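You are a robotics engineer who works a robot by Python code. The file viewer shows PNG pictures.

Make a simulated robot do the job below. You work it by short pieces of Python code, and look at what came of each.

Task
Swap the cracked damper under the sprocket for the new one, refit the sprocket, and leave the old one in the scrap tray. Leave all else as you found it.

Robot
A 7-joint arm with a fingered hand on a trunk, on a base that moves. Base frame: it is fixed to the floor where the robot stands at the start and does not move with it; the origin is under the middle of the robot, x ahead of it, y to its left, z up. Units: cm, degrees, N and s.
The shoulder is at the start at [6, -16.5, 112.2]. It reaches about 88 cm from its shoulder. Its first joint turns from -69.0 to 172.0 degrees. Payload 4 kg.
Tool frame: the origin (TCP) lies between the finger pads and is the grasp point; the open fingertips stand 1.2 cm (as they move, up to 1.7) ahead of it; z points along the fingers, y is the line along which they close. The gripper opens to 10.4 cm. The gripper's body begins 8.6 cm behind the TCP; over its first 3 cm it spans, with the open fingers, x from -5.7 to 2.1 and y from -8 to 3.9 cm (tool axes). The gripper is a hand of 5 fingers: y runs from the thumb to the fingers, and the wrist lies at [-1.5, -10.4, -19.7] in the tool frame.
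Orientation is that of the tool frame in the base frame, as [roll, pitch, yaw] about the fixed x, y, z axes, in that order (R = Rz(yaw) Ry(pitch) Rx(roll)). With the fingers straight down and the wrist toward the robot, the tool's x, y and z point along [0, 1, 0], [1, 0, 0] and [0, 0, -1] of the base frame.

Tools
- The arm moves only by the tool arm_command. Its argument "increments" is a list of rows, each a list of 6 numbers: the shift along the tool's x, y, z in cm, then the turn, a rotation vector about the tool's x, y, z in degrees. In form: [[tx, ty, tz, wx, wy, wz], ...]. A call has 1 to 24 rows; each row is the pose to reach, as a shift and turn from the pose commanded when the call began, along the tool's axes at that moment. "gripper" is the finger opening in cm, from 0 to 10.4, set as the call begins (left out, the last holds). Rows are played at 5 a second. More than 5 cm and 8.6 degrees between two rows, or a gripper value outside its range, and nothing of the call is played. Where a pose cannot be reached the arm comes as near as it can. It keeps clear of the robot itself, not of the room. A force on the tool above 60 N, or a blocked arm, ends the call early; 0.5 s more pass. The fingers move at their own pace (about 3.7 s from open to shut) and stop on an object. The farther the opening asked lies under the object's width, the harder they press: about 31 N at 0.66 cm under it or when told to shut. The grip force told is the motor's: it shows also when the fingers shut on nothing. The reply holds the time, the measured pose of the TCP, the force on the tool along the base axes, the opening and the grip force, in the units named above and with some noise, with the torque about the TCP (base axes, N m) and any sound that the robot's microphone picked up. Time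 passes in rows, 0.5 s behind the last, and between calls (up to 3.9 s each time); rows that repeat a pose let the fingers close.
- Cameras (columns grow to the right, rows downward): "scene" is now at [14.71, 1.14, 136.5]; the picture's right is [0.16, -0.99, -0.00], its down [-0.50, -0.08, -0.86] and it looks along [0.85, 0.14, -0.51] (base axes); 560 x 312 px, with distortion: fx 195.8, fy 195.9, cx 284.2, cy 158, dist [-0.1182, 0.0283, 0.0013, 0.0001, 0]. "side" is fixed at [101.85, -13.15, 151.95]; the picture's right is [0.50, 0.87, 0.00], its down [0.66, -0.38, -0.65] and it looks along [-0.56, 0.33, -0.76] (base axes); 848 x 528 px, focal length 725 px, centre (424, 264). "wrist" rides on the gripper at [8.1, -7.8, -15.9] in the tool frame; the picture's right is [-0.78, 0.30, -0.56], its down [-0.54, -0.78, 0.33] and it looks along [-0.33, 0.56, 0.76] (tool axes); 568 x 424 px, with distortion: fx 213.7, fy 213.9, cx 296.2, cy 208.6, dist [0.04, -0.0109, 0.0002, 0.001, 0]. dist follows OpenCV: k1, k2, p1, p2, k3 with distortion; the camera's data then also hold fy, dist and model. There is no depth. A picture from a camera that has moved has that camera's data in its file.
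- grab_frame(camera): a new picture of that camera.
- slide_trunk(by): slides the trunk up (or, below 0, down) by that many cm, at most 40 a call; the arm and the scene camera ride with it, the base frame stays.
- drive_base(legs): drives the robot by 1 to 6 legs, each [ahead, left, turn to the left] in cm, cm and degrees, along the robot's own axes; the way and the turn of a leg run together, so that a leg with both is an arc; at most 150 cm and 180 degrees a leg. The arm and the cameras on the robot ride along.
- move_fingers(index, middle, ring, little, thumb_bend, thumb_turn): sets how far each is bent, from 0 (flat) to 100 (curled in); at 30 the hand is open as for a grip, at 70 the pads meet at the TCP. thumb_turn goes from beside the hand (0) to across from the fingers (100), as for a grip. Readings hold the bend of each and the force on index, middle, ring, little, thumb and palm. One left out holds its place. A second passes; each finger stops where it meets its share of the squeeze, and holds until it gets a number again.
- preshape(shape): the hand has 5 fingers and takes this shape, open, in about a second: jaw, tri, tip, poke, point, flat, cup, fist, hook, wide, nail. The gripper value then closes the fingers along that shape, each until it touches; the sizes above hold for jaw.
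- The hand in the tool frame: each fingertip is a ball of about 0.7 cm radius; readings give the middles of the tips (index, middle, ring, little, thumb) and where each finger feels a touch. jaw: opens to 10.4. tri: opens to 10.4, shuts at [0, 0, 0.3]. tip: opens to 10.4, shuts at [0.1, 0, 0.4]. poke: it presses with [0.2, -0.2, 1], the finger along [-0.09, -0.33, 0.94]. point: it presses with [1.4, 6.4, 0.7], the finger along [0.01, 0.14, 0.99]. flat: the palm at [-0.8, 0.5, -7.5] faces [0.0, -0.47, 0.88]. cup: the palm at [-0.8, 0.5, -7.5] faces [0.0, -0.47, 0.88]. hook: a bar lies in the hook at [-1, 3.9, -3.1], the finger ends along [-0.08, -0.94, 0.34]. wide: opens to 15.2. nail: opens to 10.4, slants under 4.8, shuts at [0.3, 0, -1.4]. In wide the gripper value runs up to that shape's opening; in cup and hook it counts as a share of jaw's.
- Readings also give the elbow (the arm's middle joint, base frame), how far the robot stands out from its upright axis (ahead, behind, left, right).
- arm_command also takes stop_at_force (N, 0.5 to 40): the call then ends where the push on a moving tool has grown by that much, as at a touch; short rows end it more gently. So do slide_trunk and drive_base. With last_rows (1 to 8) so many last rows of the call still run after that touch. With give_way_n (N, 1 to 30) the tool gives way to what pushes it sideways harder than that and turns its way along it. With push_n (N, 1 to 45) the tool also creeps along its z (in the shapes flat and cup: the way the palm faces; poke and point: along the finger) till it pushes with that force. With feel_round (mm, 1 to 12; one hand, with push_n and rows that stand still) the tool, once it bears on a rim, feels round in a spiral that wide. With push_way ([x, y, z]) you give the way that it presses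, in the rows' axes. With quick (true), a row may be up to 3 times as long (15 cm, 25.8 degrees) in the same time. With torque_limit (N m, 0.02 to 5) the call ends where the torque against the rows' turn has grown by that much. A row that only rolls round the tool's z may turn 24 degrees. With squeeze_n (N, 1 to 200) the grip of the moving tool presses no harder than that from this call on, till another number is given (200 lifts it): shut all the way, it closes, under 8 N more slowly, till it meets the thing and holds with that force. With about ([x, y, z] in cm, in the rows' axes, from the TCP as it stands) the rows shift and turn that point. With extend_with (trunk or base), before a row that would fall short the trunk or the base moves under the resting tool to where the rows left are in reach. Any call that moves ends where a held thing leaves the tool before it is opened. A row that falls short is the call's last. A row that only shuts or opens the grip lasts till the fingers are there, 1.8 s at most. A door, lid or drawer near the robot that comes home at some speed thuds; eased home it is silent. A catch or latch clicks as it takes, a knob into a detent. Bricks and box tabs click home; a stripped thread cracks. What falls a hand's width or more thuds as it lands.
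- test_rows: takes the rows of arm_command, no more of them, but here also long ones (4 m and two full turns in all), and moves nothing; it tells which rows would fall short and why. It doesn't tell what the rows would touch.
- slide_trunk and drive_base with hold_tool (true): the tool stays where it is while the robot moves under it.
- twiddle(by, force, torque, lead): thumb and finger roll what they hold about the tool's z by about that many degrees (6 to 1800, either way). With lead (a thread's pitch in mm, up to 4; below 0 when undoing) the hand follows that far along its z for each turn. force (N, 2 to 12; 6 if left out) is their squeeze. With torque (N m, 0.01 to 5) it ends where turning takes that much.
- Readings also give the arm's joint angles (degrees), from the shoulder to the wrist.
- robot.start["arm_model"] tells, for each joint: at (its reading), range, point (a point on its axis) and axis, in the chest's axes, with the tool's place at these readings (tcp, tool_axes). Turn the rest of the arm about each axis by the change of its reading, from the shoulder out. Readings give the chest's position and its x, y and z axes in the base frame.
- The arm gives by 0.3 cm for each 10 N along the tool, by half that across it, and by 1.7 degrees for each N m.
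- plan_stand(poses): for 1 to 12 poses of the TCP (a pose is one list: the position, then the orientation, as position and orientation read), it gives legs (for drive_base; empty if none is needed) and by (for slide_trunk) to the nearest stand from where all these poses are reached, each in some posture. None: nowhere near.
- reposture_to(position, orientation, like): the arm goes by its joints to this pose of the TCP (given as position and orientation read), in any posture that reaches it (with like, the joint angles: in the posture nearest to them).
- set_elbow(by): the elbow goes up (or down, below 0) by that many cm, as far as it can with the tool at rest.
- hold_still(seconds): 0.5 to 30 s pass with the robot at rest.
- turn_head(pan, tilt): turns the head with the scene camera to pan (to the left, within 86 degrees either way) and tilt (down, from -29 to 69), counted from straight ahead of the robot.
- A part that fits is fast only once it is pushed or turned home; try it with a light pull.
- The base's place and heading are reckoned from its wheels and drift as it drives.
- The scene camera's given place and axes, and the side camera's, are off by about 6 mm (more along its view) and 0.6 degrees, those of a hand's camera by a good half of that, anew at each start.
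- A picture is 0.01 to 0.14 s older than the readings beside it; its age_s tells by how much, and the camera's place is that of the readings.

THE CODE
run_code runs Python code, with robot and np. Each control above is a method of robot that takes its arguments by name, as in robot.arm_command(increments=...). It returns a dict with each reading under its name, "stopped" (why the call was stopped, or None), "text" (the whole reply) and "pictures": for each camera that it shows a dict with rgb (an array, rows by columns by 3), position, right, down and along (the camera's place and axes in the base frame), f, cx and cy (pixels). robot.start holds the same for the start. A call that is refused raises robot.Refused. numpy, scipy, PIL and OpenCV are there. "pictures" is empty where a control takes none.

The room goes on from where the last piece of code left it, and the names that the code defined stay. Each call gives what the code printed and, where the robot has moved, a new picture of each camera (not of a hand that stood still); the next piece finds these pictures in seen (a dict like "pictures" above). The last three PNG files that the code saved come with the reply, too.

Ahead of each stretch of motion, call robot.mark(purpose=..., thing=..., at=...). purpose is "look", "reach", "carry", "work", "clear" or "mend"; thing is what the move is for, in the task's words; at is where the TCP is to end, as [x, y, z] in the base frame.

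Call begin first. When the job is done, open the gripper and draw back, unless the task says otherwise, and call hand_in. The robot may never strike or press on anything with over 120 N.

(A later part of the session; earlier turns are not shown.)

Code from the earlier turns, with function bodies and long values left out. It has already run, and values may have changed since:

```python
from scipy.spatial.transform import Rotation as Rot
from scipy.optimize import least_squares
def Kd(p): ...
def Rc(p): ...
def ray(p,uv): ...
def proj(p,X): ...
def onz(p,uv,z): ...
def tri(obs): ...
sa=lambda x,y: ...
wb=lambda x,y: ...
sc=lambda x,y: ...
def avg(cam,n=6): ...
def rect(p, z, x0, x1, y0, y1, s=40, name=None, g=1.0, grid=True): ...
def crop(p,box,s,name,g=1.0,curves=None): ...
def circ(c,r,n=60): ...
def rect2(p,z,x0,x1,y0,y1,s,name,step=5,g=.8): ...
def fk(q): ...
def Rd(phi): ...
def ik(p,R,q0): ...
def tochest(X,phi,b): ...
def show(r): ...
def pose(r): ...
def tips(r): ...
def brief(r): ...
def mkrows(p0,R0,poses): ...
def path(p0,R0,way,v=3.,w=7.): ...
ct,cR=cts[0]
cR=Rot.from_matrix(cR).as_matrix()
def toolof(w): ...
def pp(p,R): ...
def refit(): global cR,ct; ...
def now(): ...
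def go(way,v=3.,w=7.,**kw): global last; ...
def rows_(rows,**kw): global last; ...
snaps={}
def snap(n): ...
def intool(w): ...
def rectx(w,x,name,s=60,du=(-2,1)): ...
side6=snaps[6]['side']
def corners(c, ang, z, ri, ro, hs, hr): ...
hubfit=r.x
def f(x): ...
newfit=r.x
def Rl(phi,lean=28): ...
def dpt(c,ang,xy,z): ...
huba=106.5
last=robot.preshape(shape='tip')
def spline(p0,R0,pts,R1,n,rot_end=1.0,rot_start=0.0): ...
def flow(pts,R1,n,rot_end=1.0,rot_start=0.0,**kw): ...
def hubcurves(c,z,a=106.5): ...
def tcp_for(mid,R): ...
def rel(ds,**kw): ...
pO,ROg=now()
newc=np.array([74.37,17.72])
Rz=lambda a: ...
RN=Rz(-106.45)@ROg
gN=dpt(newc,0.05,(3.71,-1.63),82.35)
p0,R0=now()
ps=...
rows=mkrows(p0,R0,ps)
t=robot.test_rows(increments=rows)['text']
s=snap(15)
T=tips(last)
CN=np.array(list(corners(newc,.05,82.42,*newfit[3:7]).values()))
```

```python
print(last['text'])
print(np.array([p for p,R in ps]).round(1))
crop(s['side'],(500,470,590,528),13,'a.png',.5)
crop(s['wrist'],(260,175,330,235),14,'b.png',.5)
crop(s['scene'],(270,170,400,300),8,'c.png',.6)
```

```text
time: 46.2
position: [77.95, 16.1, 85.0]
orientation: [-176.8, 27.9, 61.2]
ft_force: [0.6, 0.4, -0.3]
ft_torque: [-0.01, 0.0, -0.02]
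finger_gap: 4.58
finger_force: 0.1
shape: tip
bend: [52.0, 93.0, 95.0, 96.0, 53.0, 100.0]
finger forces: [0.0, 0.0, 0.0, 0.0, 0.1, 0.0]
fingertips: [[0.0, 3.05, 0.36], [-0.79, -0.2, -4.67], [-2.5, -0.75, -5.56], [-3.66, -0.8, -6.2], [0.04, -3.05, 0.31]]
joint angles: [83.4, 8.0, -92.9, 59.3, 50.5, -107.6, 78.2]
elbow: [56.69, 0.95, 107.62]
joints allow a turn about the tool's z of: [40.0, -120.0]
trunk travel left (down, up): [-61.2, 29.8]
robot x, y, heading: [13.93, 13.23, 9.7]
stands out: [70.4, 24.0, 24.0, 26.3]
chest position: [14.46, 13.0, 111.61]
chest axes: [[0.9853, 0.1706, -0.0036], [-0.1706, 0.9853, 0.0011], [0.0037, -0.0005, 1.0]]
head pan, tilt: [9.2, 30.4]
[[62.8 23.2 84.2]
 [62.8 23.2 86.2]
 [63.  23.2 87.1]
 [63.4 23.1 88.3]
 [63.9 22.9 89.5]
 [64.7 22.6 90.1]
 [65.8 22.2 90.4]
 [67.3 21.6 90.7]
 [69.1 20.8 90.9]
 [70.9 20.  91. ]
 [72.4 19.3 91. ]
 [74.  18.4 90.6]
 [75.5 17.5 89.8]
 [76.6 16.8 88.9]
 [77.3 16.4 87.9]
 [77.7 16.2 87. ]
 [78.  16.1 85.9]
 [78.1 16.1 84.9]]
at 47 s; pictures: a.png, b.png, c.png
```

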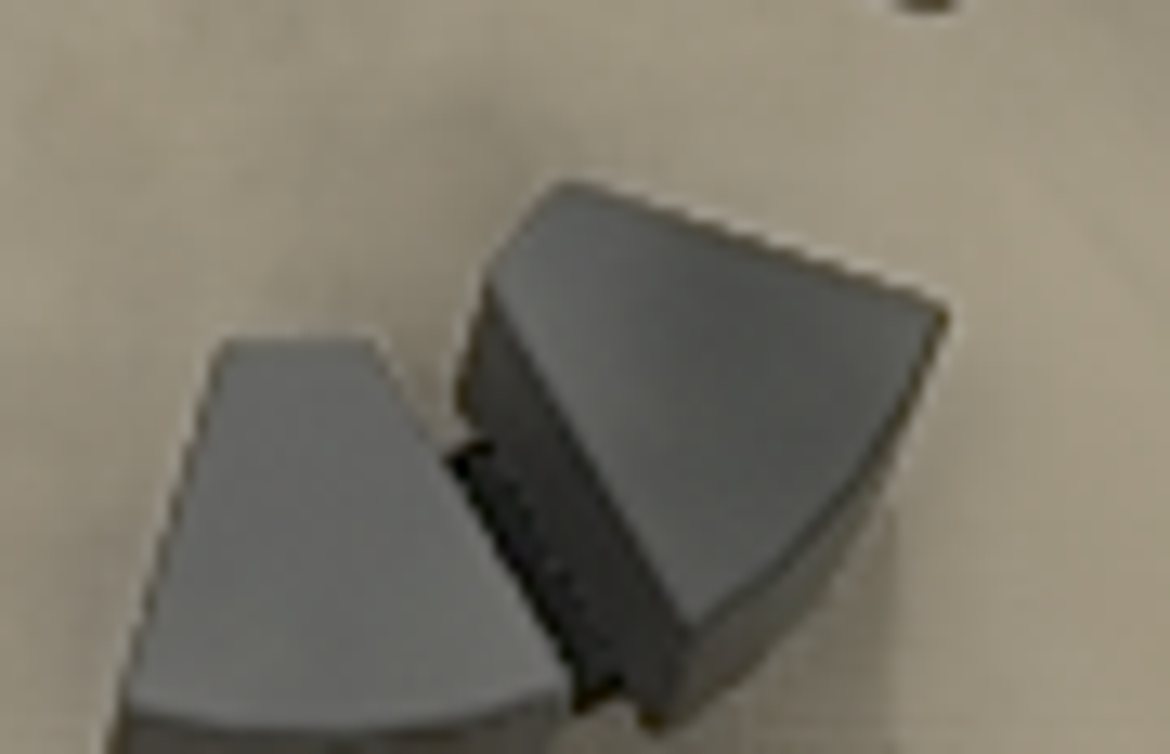

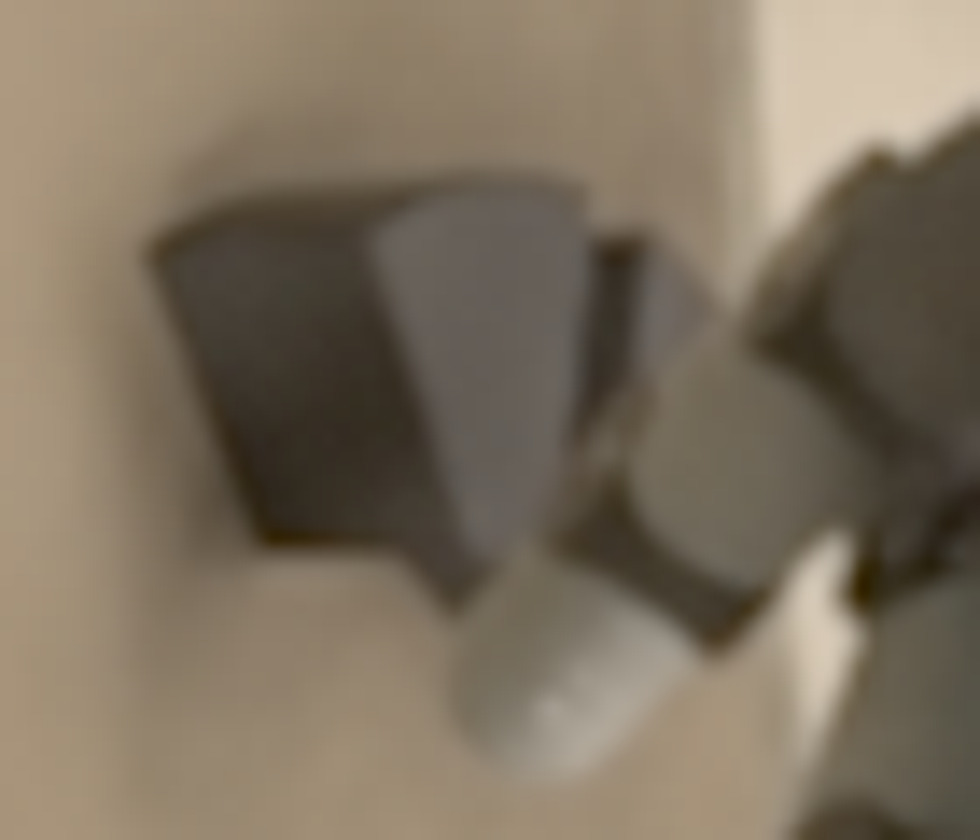

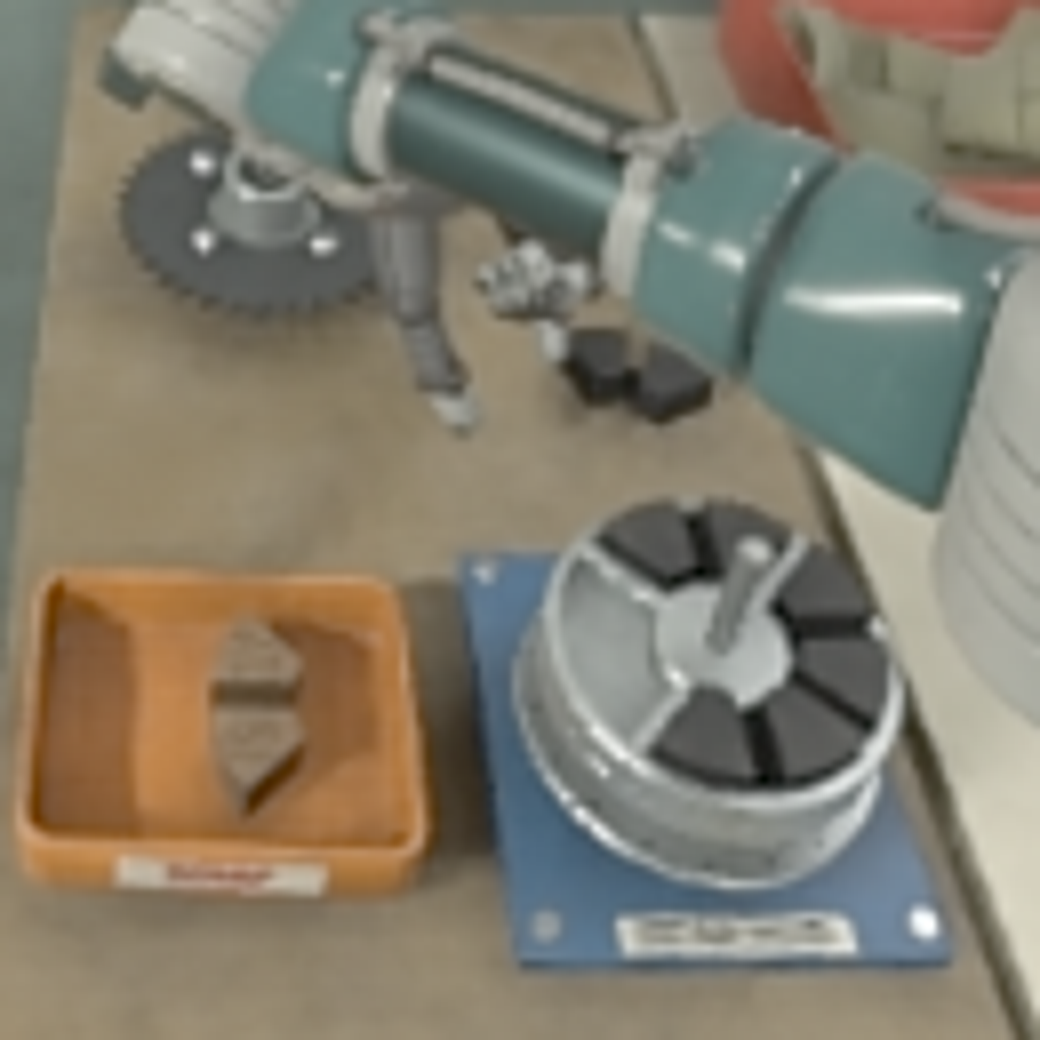

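```python
o={(-1,'ir'):(222,340),(-1,'is'):(372,335),(-1,'os'):(573,683),(-1,'or'):(122,708),(1,'is'):(485,275),(1,'ir'):(562,176),(1,'or'):(952,308),(1,'os'):(692,632)}
o={n:(500+u/13-.5,470+v/13-.5) for n,(u,v) in o.items()}
dims=np.array([2.67,5.62,.54,.49])
def f(x):
    C=corners(x[:2],x[2],82.42,*dims);return np.concatenate([proj(s['side'],C[n])[0]-uv for n,uv in o.items()])
r=least_squares(f,[78,12,0]);print(r.x,r.fun.std());newc=r.x[:2];newa=r.x[2]
CN=np.array(list(corners(newc,newa,82.42,*dims).values()))
crop(s['wrist'],(260,175,330,235),14,'b.png',.5,[CN,CN-[0,0,2.2],T[[0]]])
RN=Rz(newa-106.5)@ROg
gN=dpt(newc,newa,(3.71,-1.63),82.35);print(gN)
p0,R0=now()
print(robot.test_rows(increments=mkrows(p0,R0,[(gN+[0,0,2.6],RN),(gN,RN)]))['text'])
```

```text
[78.86748942 11.26296447 -4.77860757] 0.3060667721682044
[82.42880517  9.32956586 82.35      ]
every row is in reach
fingertips at the last pose, as now bent (base frame): [[84.8, 7.5, 81.7], [83.3, 10.6, 86.7], [82.4, 9.9, 88.2], [82.0, 9.4, 89.4], [79.9, 11.0, 82.1]]
at 47 s; pictures: scene, wrist, side, b.png
```

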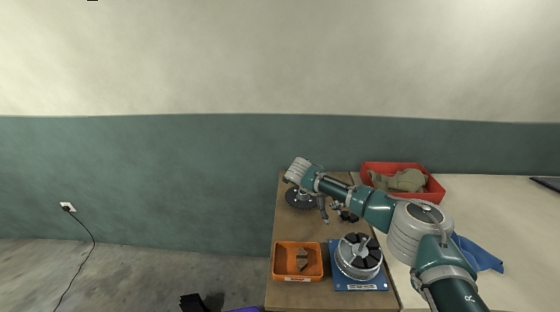

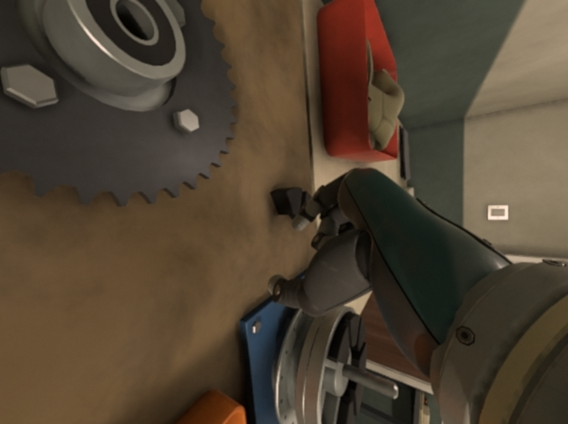

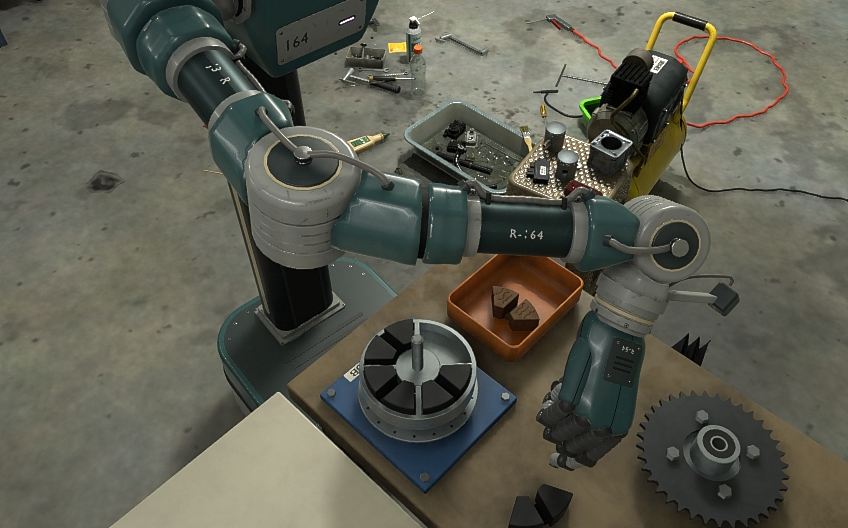

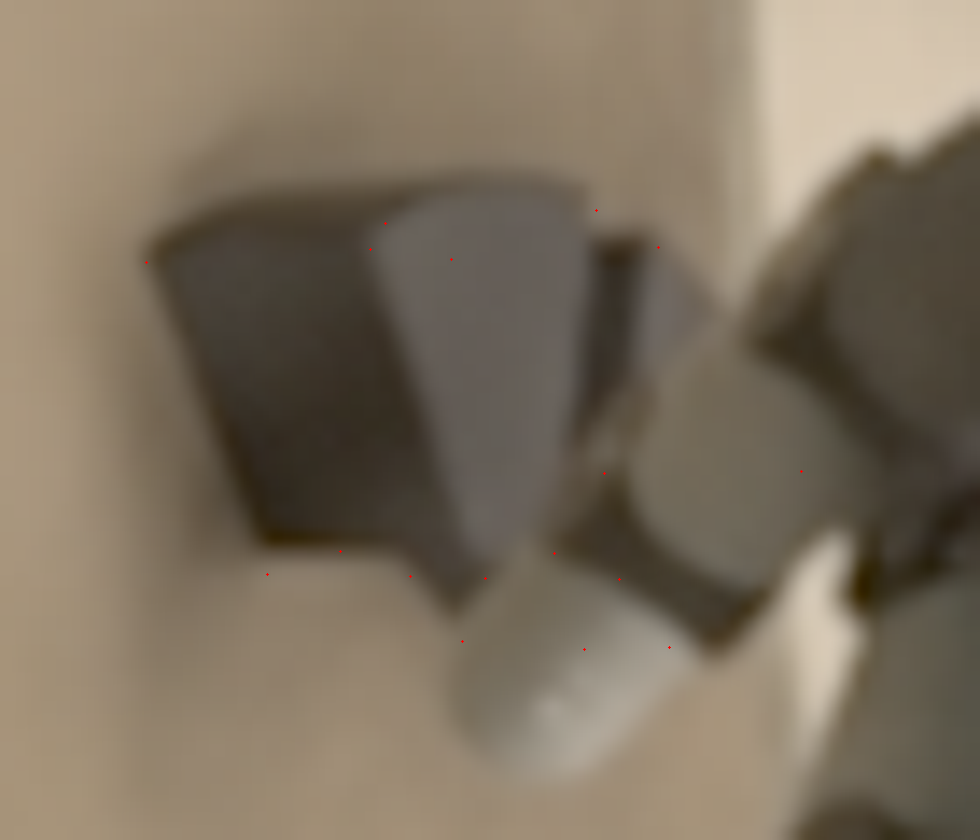

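```python
robot.mark(purpose='reach',thing='new damper',at=[float(x) for x in gN])
flow([gN+[-1,1.5,2.6],gN+[0,0,1.8]],RN,6)
s=snap(16)
T=tips(last);print(T.round(2))
crop(s['wrist'],(210,190,330,310),9,'a.png',.6,[T[[0,4]],CN,CN-[0,0,2.2]])
crop(s['side'],(490,428,620,528),8,'b.png',.6,[T[[0,4]],CN])
```

```text
stopped : None | time : 48.2 | position : [82.32, 9.51, 83.94] | orientation : [-176.8, 28.0, 56.7] | ft_force : [0.4, 0.1, -0.1] | ft_torque : [-0.04, -0.01, -0.03] | finger_gap : 4.58 | finger_force : 0.1 | bend : [52.0, 93.0, 95.0, 96.0, 53.0, 100.0] | finger forces : [0.0, 0.0, 0.0, 0.0, 0.0, 0.0] | fingertips : [[0.0, 3.05, 0.36], [-0.79, -0.2, -4.67], [-2.5, -0.75, -5.56], [-3.66, -0.8, -6.2], [0.04, -3.05, 0.31]] | joint angles : [82.5, 11.3, -92.3, 50.2, 48.5, -102.2, 72.1] | joints allow a turn about the tool's z of : [20.0, -110.0] | 
[82.34  9.31 84.12] [-176.68   27.97   56.83]
[[84.71  7.64 83.47]
 [83.19 10.73 88.44]
 [82.18 10.1  90.05]
 [81.77  9.5  91.16]
 [79.74 11.17 83.8 ]]
at 48 s; pictures: scene, wrist, side, a.png, b.png
```

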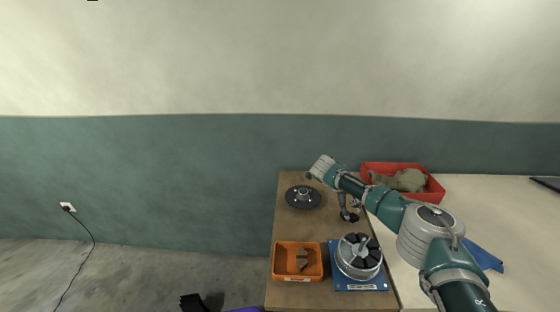

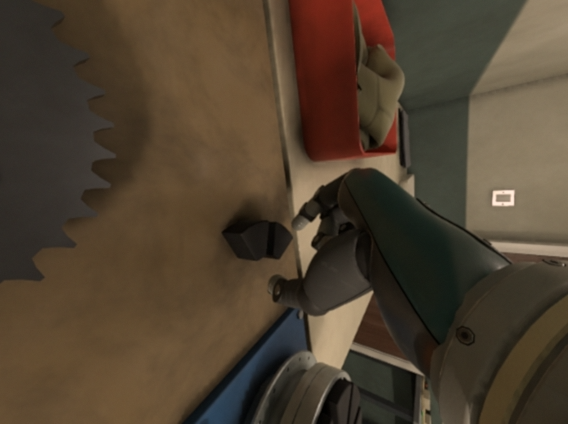

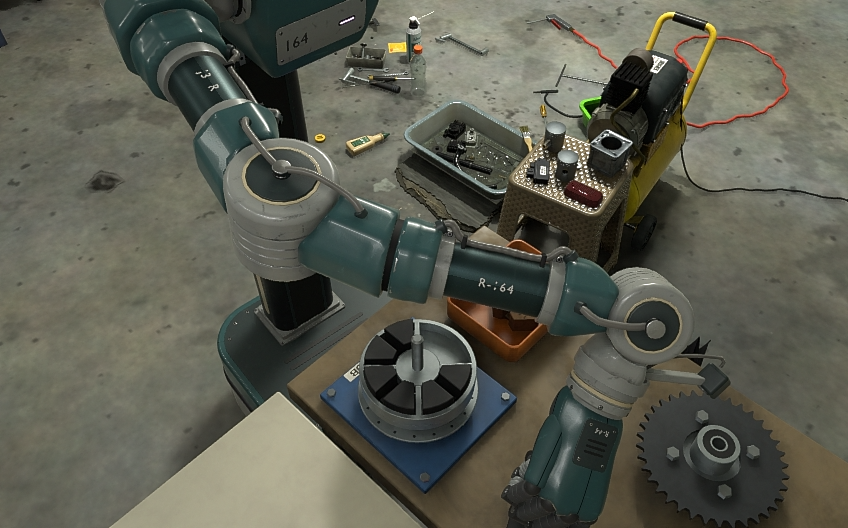

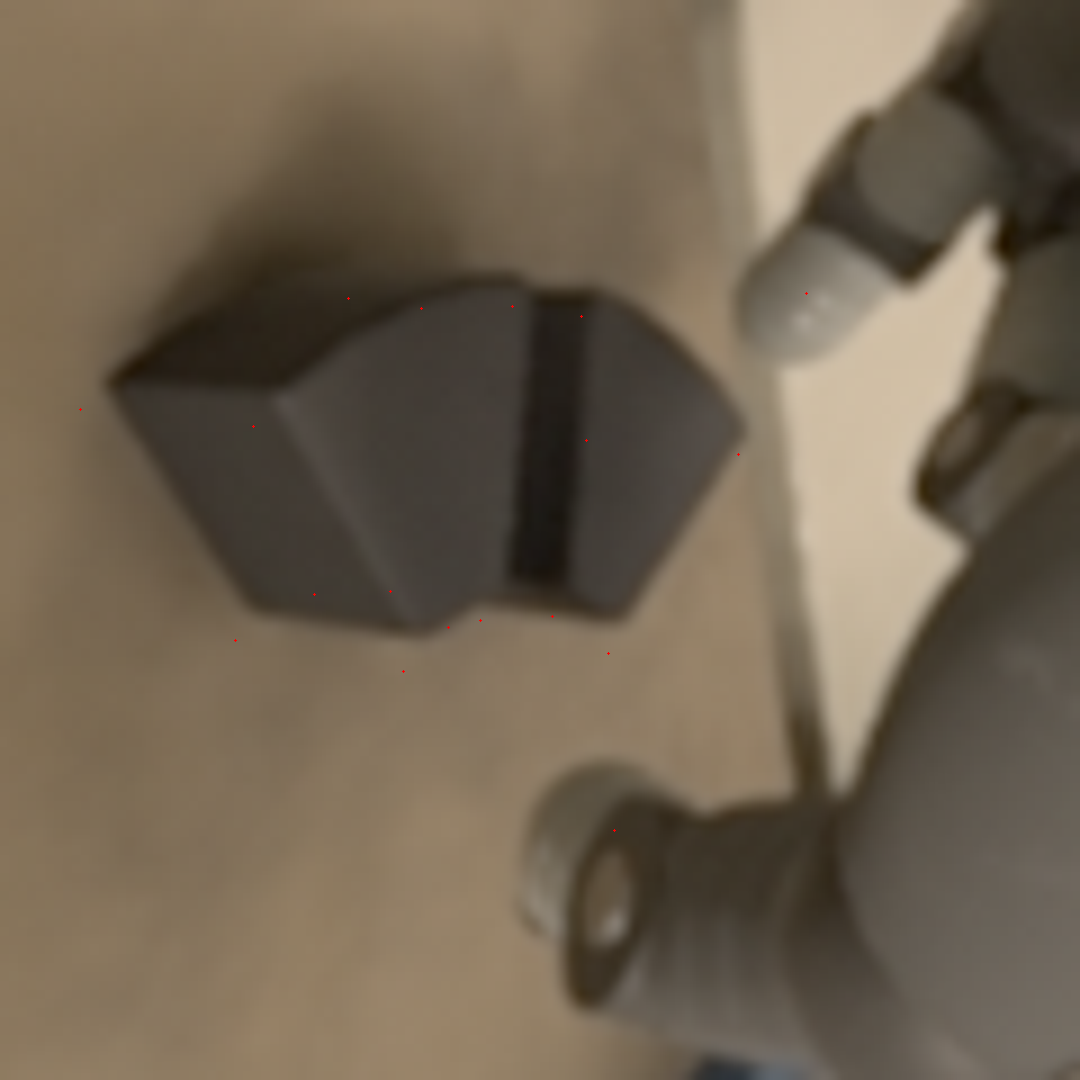

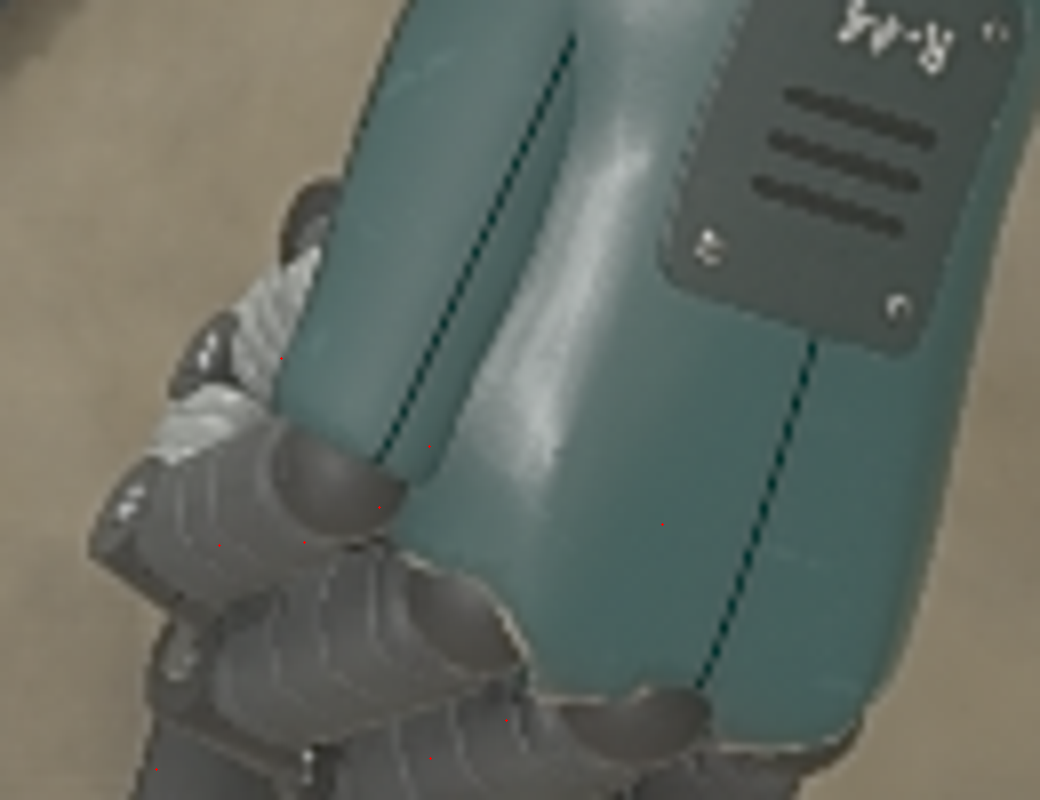

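```python
def conv(o,org,sc_): return {n:(org[0]+u/sc_-.5,org[1]+v/sc_-.5) for n,(u,v) in o.items()}
o11=conv({(0,1,'or'):(458,227),(0,1,'ir'):(562,395),(0,1,'is'):(620,347),(0,1,'os'):(626,118),(0,-1,'os'):(665,127),(0,-1,'or'):(781,220),(0,-1,'ir'):(702,368),(0,-1,'is'):(660,345),
(1,-1,'or'):(407,276),(1,-1,'ir'):(527,457),(1,-1,'is'):(494,550),(1,-1,'os'):(280,620),(1,1,'os'):(265,740),(1,1,'is'):(489,657),(1,1,'ir'):(509,750),(1,1,'or'):(342,1050),
(2,-1,'ir'):(535,768),(2,-1,'is'):(588,782),(2,-1,'os'):(572,1062),(2,-1,'or'):(385,1075),(2,1,'is'):(638,742),(2,1,'ir'):(677,698),(2,1,'or'):(752,805),(2,1,'os'):(630,1012)},(170,210),6)
o12=conv({(1,'or'):(333,457),(1,'ir'):(453,652),(1,'os'):(542,340),(-1,'os'):(590,348),(-1,'or'):(718,463),(1,'is'):(523,600)},(200,180),7)
o16=conv({(1,'or'):(277,396),(1,'ir'):(424,637),(1,'is'):(506,578),(1,'os'):(530,278),(-1,'os'):(594,288),(-1,'or'):(748,428),(-1,'ir'):(624,620),(-1,'is'):(570,585)},(210,190),9)
o16b=conv({(1,'or'):(103,382),(1,'ir'):(252,607)},(210,190),9)
refit()
def tp(n):
    a=toolof(snaps[n]['wrist']);b=pose(snaps[n]['r']);return (a[0]+b[0])/2,Rot.from_matrix([a[1],b[1]]).mean().as_matrix()
def wcam(n,x):
    p,R=tp(n);w=dict(snaps[n]['wrist']);w['position']=p+R@(ct+x[:3]);M=R@cR@Rot.from_rotvec(x[3:6],degrees=True).as_matrix();w['right'],w['down'],w['along']=M.T;return w
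hubc=np.array([65.375,7.086]);hd=hubfit[3:]*.995
def f(x):
    w=wcam(11,x)
    return np.concatenate([proj(w,corners(hubc,huba+90*k,87.8,*hd)[(sg,n)])[0]-uv for (k,sg,n),uv in o11.items()]+[x[:3]/.3*.7,x[3:]/.35*.7])
r=least_squares(f,np.zeros(6));cal=r.x;print('cal',cal.round(2),r.fun.std())
def fitd(w,o,ob,x0,zp=None):
    def f(x):
        C=corners(x[:2],x[2],x[3],*dims)
        return np.concatenate([proj(w,C[n])[0]-uv for n,uv in o.items()]+[proj(w,C[n]-[0,0,2.2])[0]-uv for n,uv in ob.items()]+[[(x[3]-x0[3])*(zp or 0)]])
    r=least_squares(f,x0);return r.x,r.fun.std()
for zp in (None,50):
  for n,o,ob,x0 in ((12,o12,{},[*hubc,huba,87.8]),(16,o16,o16b,[*newc,newa,82.42])):
    x,e=fitd(wcam(n,cal),o,ob,x0,zp);p,R=tp(n)
    print(n,zp,x.round(2),round(e,2),'tcp in damper frame',(Rz(-x[2])@(p-[x[0],x[1],x[3]])).round(2),Rot.from_matrix(Rz(-x[2])@R).as_euler('xyz',degrees=True).round(1))
```

```text
cal [-0.2   0.33  0.33 -0.27  0.18 -0.07] 0.74520544469408
12 None [ 65.53   7.02 106.79  87.85] 0.54 tcp in damper frame [ 3.97 -1.58  0.27] [-176.7   27.7   61.2]
16 None [79.13 10.57 -4.36 82.18] 0.34 tcp in damper frame [ 3.28 -0.89  1.83] [-176.8   28.    61.1]
12 50 [ 65.58   7.03 106.81  87.8 ] 0.54 tcp in damper frame [ 3.97 -1.53  0.31] [-176.7   27.7   61.2]
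16 50 [79.17 10.82 -4.36 82.42] 0.47 tcp in damper frame [ 3.27 -1.14  1.59] [-176.8   28.    61.1]
at 48 s; pictures: none, as the robot has not moved
```

```python
d=Rz(-4.4)@np.array([.55,-.47,0])
rel([d*.7+[0,0,-.15],d+[0,0,-.5],d+[0,0,-1.1],d+[0,0,-1.7]])
s=snap(17)
w=wcam(17,cal);T=tips(last)
CN=np.array(list(corners((79.15,10.7),-4.36,82.3,*dims).values()))
crop(w,(210,190,330,310),9,'a.png',.6,[T[[0,4]],CN,CN-[0,0,2.2]])
crop(snaps[12]['wrist'],(210,190,330,310),9,'b.png',.6)
```

```text
stopped : None | time : 49.4 | position : [83.08, 8.83, 82.29] | orientation : [-176.8, 28.0, 56.7] | ft_force : [-0.2, 0.7, 0.7] | ft_torque : [0.04, -0.02, -0.03] | finger_gap : 4.58 | finger_force : 0.1 | bend : [52.0, 93.0, 95.0, 96.0, 53.0, 100.0] | finger forces : [0.1, 0.0, 0.0, 0.1, 0.0, 0.0] | fingertips : [[0.0, 3.05, 0.36], [-0.79, -0.2, -4.67], [-2.5, -0.75, -5.56], [-3.66, -0.8, -6.2], [0.04, -3.05, 0.31]] | joint angles : [81.1, 10.8, -92.5, 47.4, 47.5, -99.8, 71.4] | joints allow a turn about the tool's z of : [20.0, -100.0] | 
[83.    8.76 82.37] [-176.85   27.91   56.71]
at 49 s; pictures: scene, wrist, side, a.png, b.png
```

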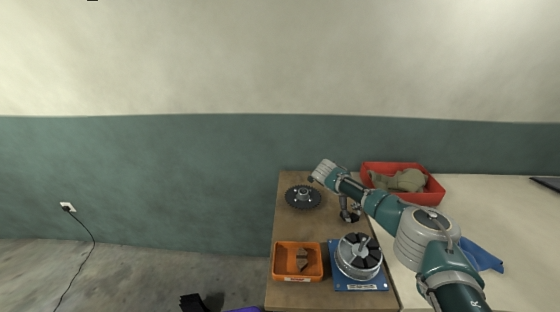

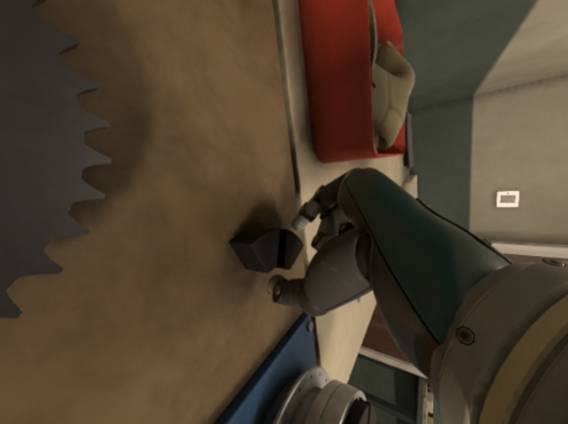

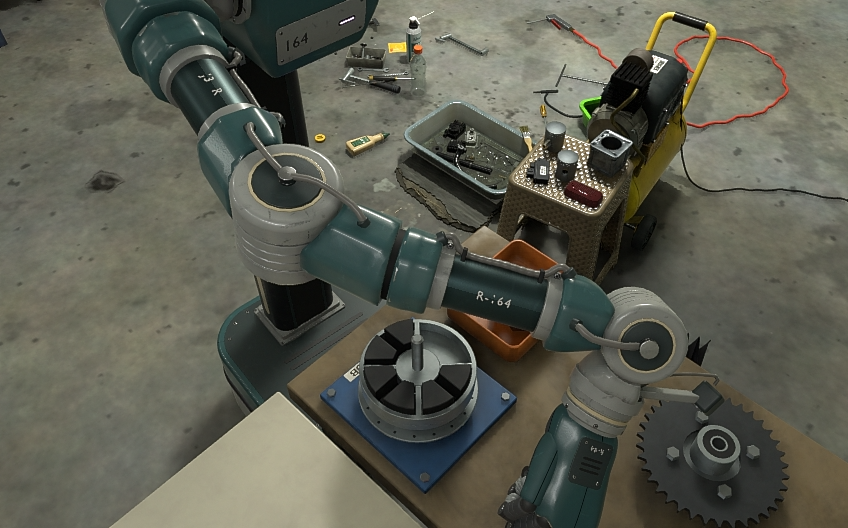

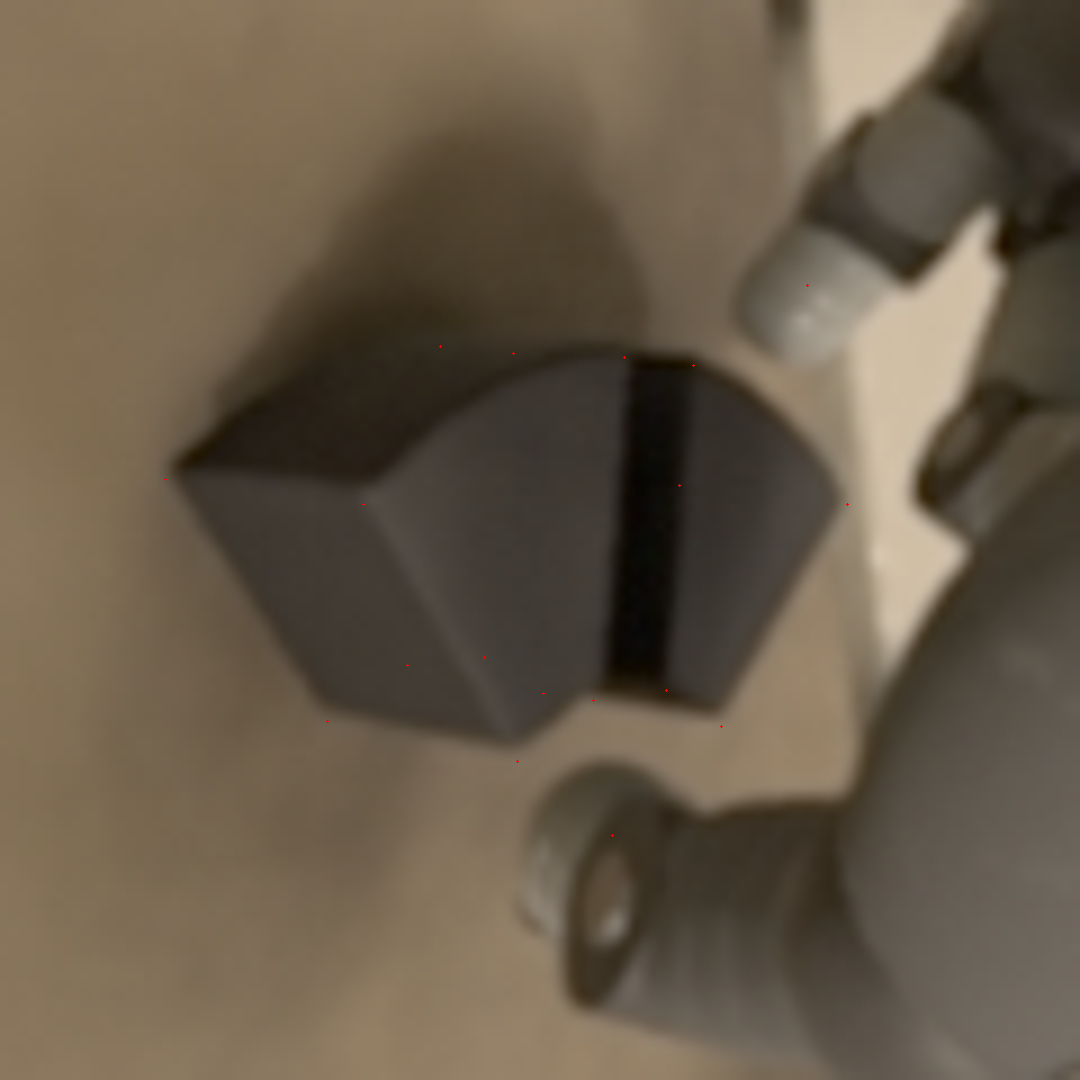

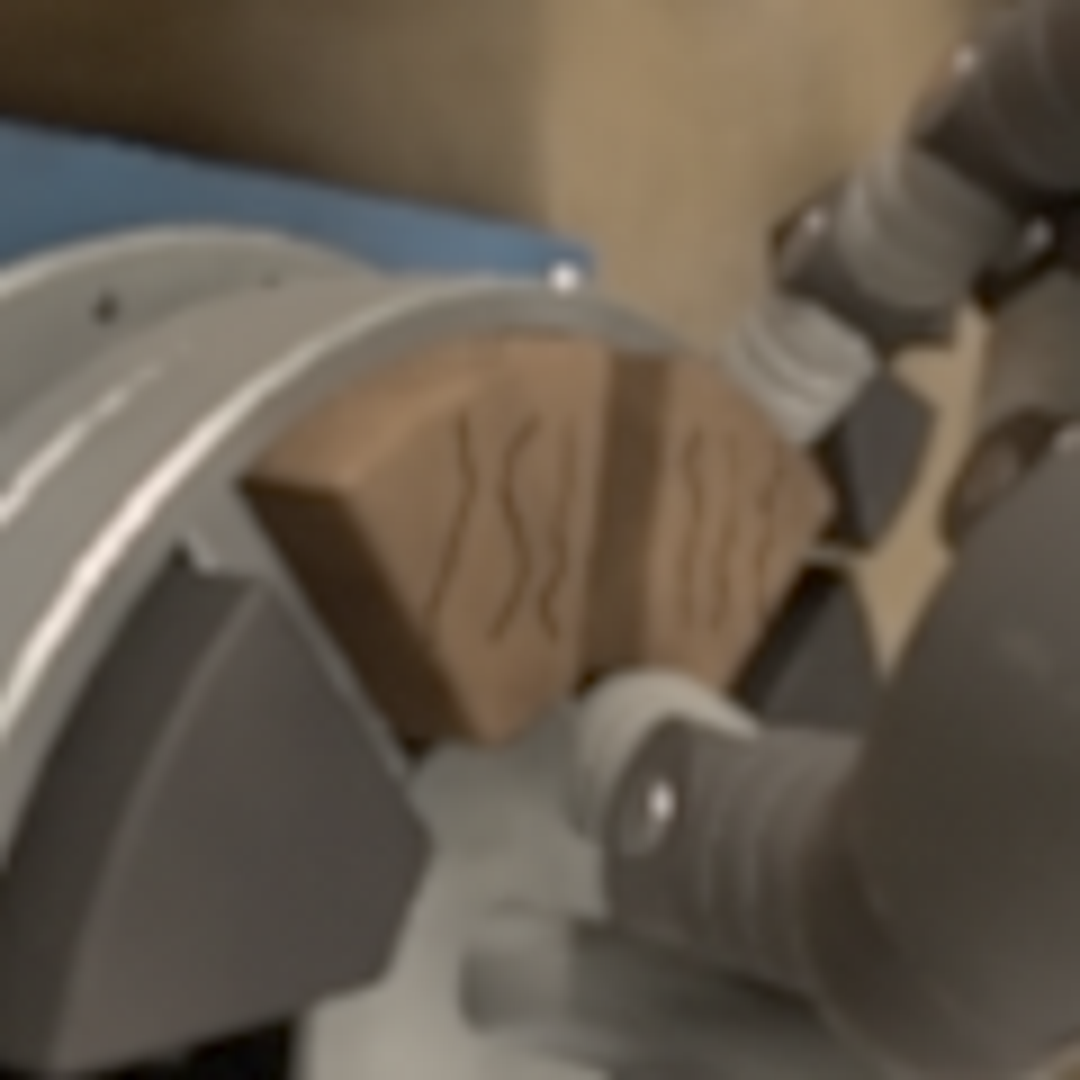

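```python
o17=conv({(1,'or'):(367,488),(1,'ir'):(516,747),(1,'is'):(602,683),(1,'os'):(630,349),(-1,'os'):(695,358),(-1,'or'):(845,495),(-1,'ir'):(722,713),(-1,'is'):(667,682)},(210,190),9)
o17b=conv({(1,'or'):(169,468),(1,'ir'):(325,708)},(210,190),9)
for z0,zp in ((82.3,None),(82.2,50),(82.4,50)):
    x,e=fitd(wcam(17,cal),o17,o17b,[*newc,newa,z0],zp);p,R=tp(17)
    print(zp,x.round(2),round(e,2),'tcp in damper frame',(Rz(-x[2])@(p-[x[0],x[1],x[3]])).round(2))
    for t in ([0,-2.1,.31],[0,2.0,.38]):
        q=Rz(-x[2])@(p+R@t-[x[0],x[1],x[3]]);print('   tip r,ang,z',np.hypot(*q[:2]).round(2),np.degrees(np.arctan2(q[1],q[0])).round(1),q[2].round(2))
x,e=fitd(wcam(12,cal),o12,{},[*hubc,huba,87.8],50);p,R=tp(12)
for t in ([0,-2.25,.31],[0,1.9,.38]):
    q=Rz(-x[2])@(p+R@t-[x[0],x[1],x[3]]);print('old tip r,ang,z',np.hypot(*q[:2]).round(2),np.degrees(np.arctan2(q[1],q[0])).round(1),q[2].round(2))
crop(s['scene'],(325,190,375,235),20,'a.png',.5,[T[[0,4]],CN])
```

```text
None [79.24 10.64 -4.59 82.26] 0.31 tcp in damper frame [ 3.93 -1.54  0.07]
   tip r,ang,z 2.12 -16.4 -0.1
   tip r,ang,z 6.17 -25.8 -0.36
50 [79.23 10.58 -4.59 82.2 ] 0.32 tcp in damper frame [ 3.94 -1.47  0.13]
   tip r,ang,z 2.11 -14.7 -0.04
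   tip r,ang,z 6.15 -25.2 -0.3
50 [79.27 10.81 -4.59 82.4 ] 0.39 tcp in damper frame [ 3.91 -1.7  -0.07]
   tip r,ang,z 2.16 -20.8 -0.24
   tip r,ang,z 6.23 -27.2 -0.5
old tip r,ang,z 2.01 -14.7 0.15
old tip r,ang,z 6.1 -25.5 -0.12
at 49 s; pictures: a.png
```

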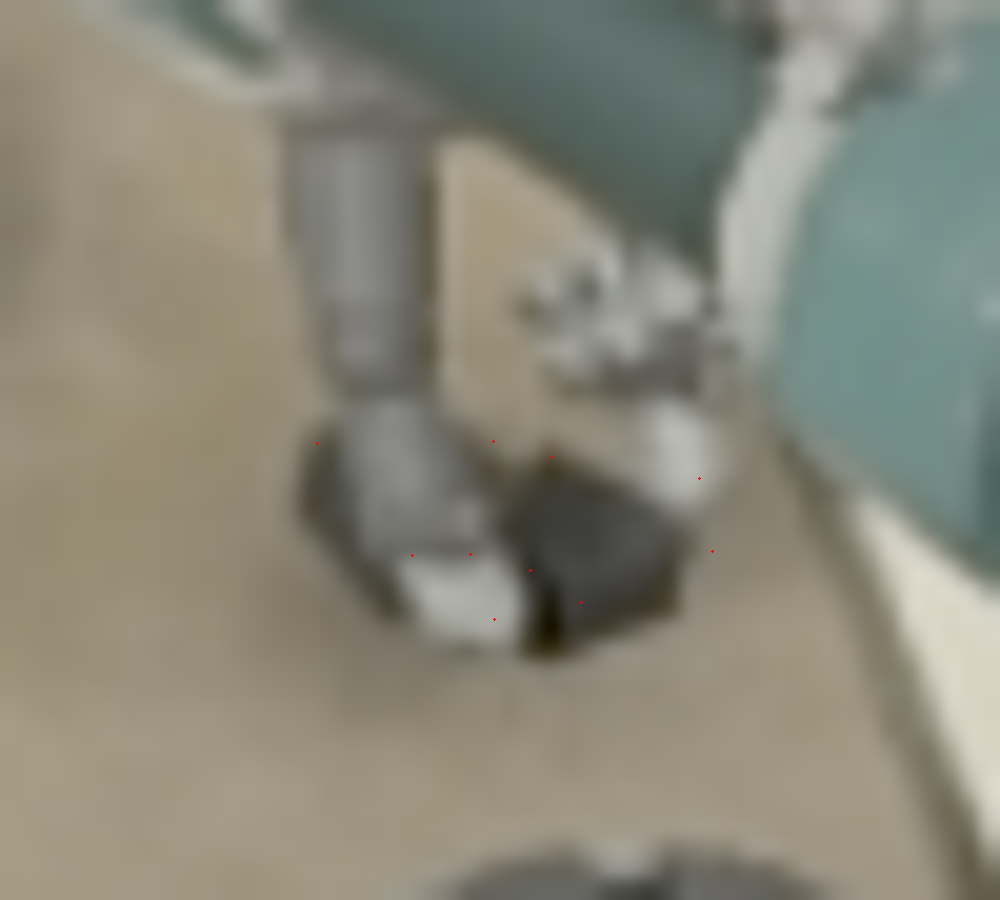

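```python
uxN=Rd(-34.5)[:,0]
dd=-.1*uxN+[0,0,-.08]
rel([dd]*3,gripper=0,squeeze_n=10)
s=snap(18)
if min(last['finger forces'][0],last['finger forces'][4])>3 and last['finger_gap']>2.2:
    robot.mark(purpose='carry',thing='new damper',at=[float(pO[0]),float(pO[1]),88.1])
    rel([(0,0,z) for z in (.4,1,1.9,3)])
s=snap(19)
crop(snaps[18]['wrist'],(210,190,330,310),9,'a.png',.6)
crop(s['wrist'],(210,190,330,310),9,'b.png',.6)
```

```text
stopped : None | time : 50.5 | position : [82.9, 8.78, 82.23] | orientation : [-176.8, 28.0, 56.7] | ft_force : [-0.4, -0.4, 0.8] | mean force : [0.53, 0.02, -0.24] | ft_torque : [-0.02, 0.03, 0.0] | finger_gap : 2.69 | finger_force : 9.4 | bend : [58.0, 93.0, 95.0, 96.0, 59.0, 100.0] | finger forces : [1.2, 0.0, 0.1, 0.1, 1.1, 0.0] | fingertips : [[-0.01, 2.14, 0.44], [-0.79, -0.2, -4.67], [-2.5, -0.75, -5.56], [-3.66, -0.8, -6.2], [0.04, -2.33, 0.31]] | touch : [[-0.05, 1.55, 0.51], None, None, None, [0.09, -1.69, 0.26]] | joint angles : [81.0, 11.0, -92.5, 47.8, 47.5, -99.9, 71.6] | joints allow a turn about the tool's z of : [20.0, -100.0] | 
[83.    8.77 82.28] [-176.96   27.86   56.58]
[83.    8.77 82.28] [-176.96   27.86   56.58]
at 50 s; pictures: scene, wrist, side, a.png, b.png
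```

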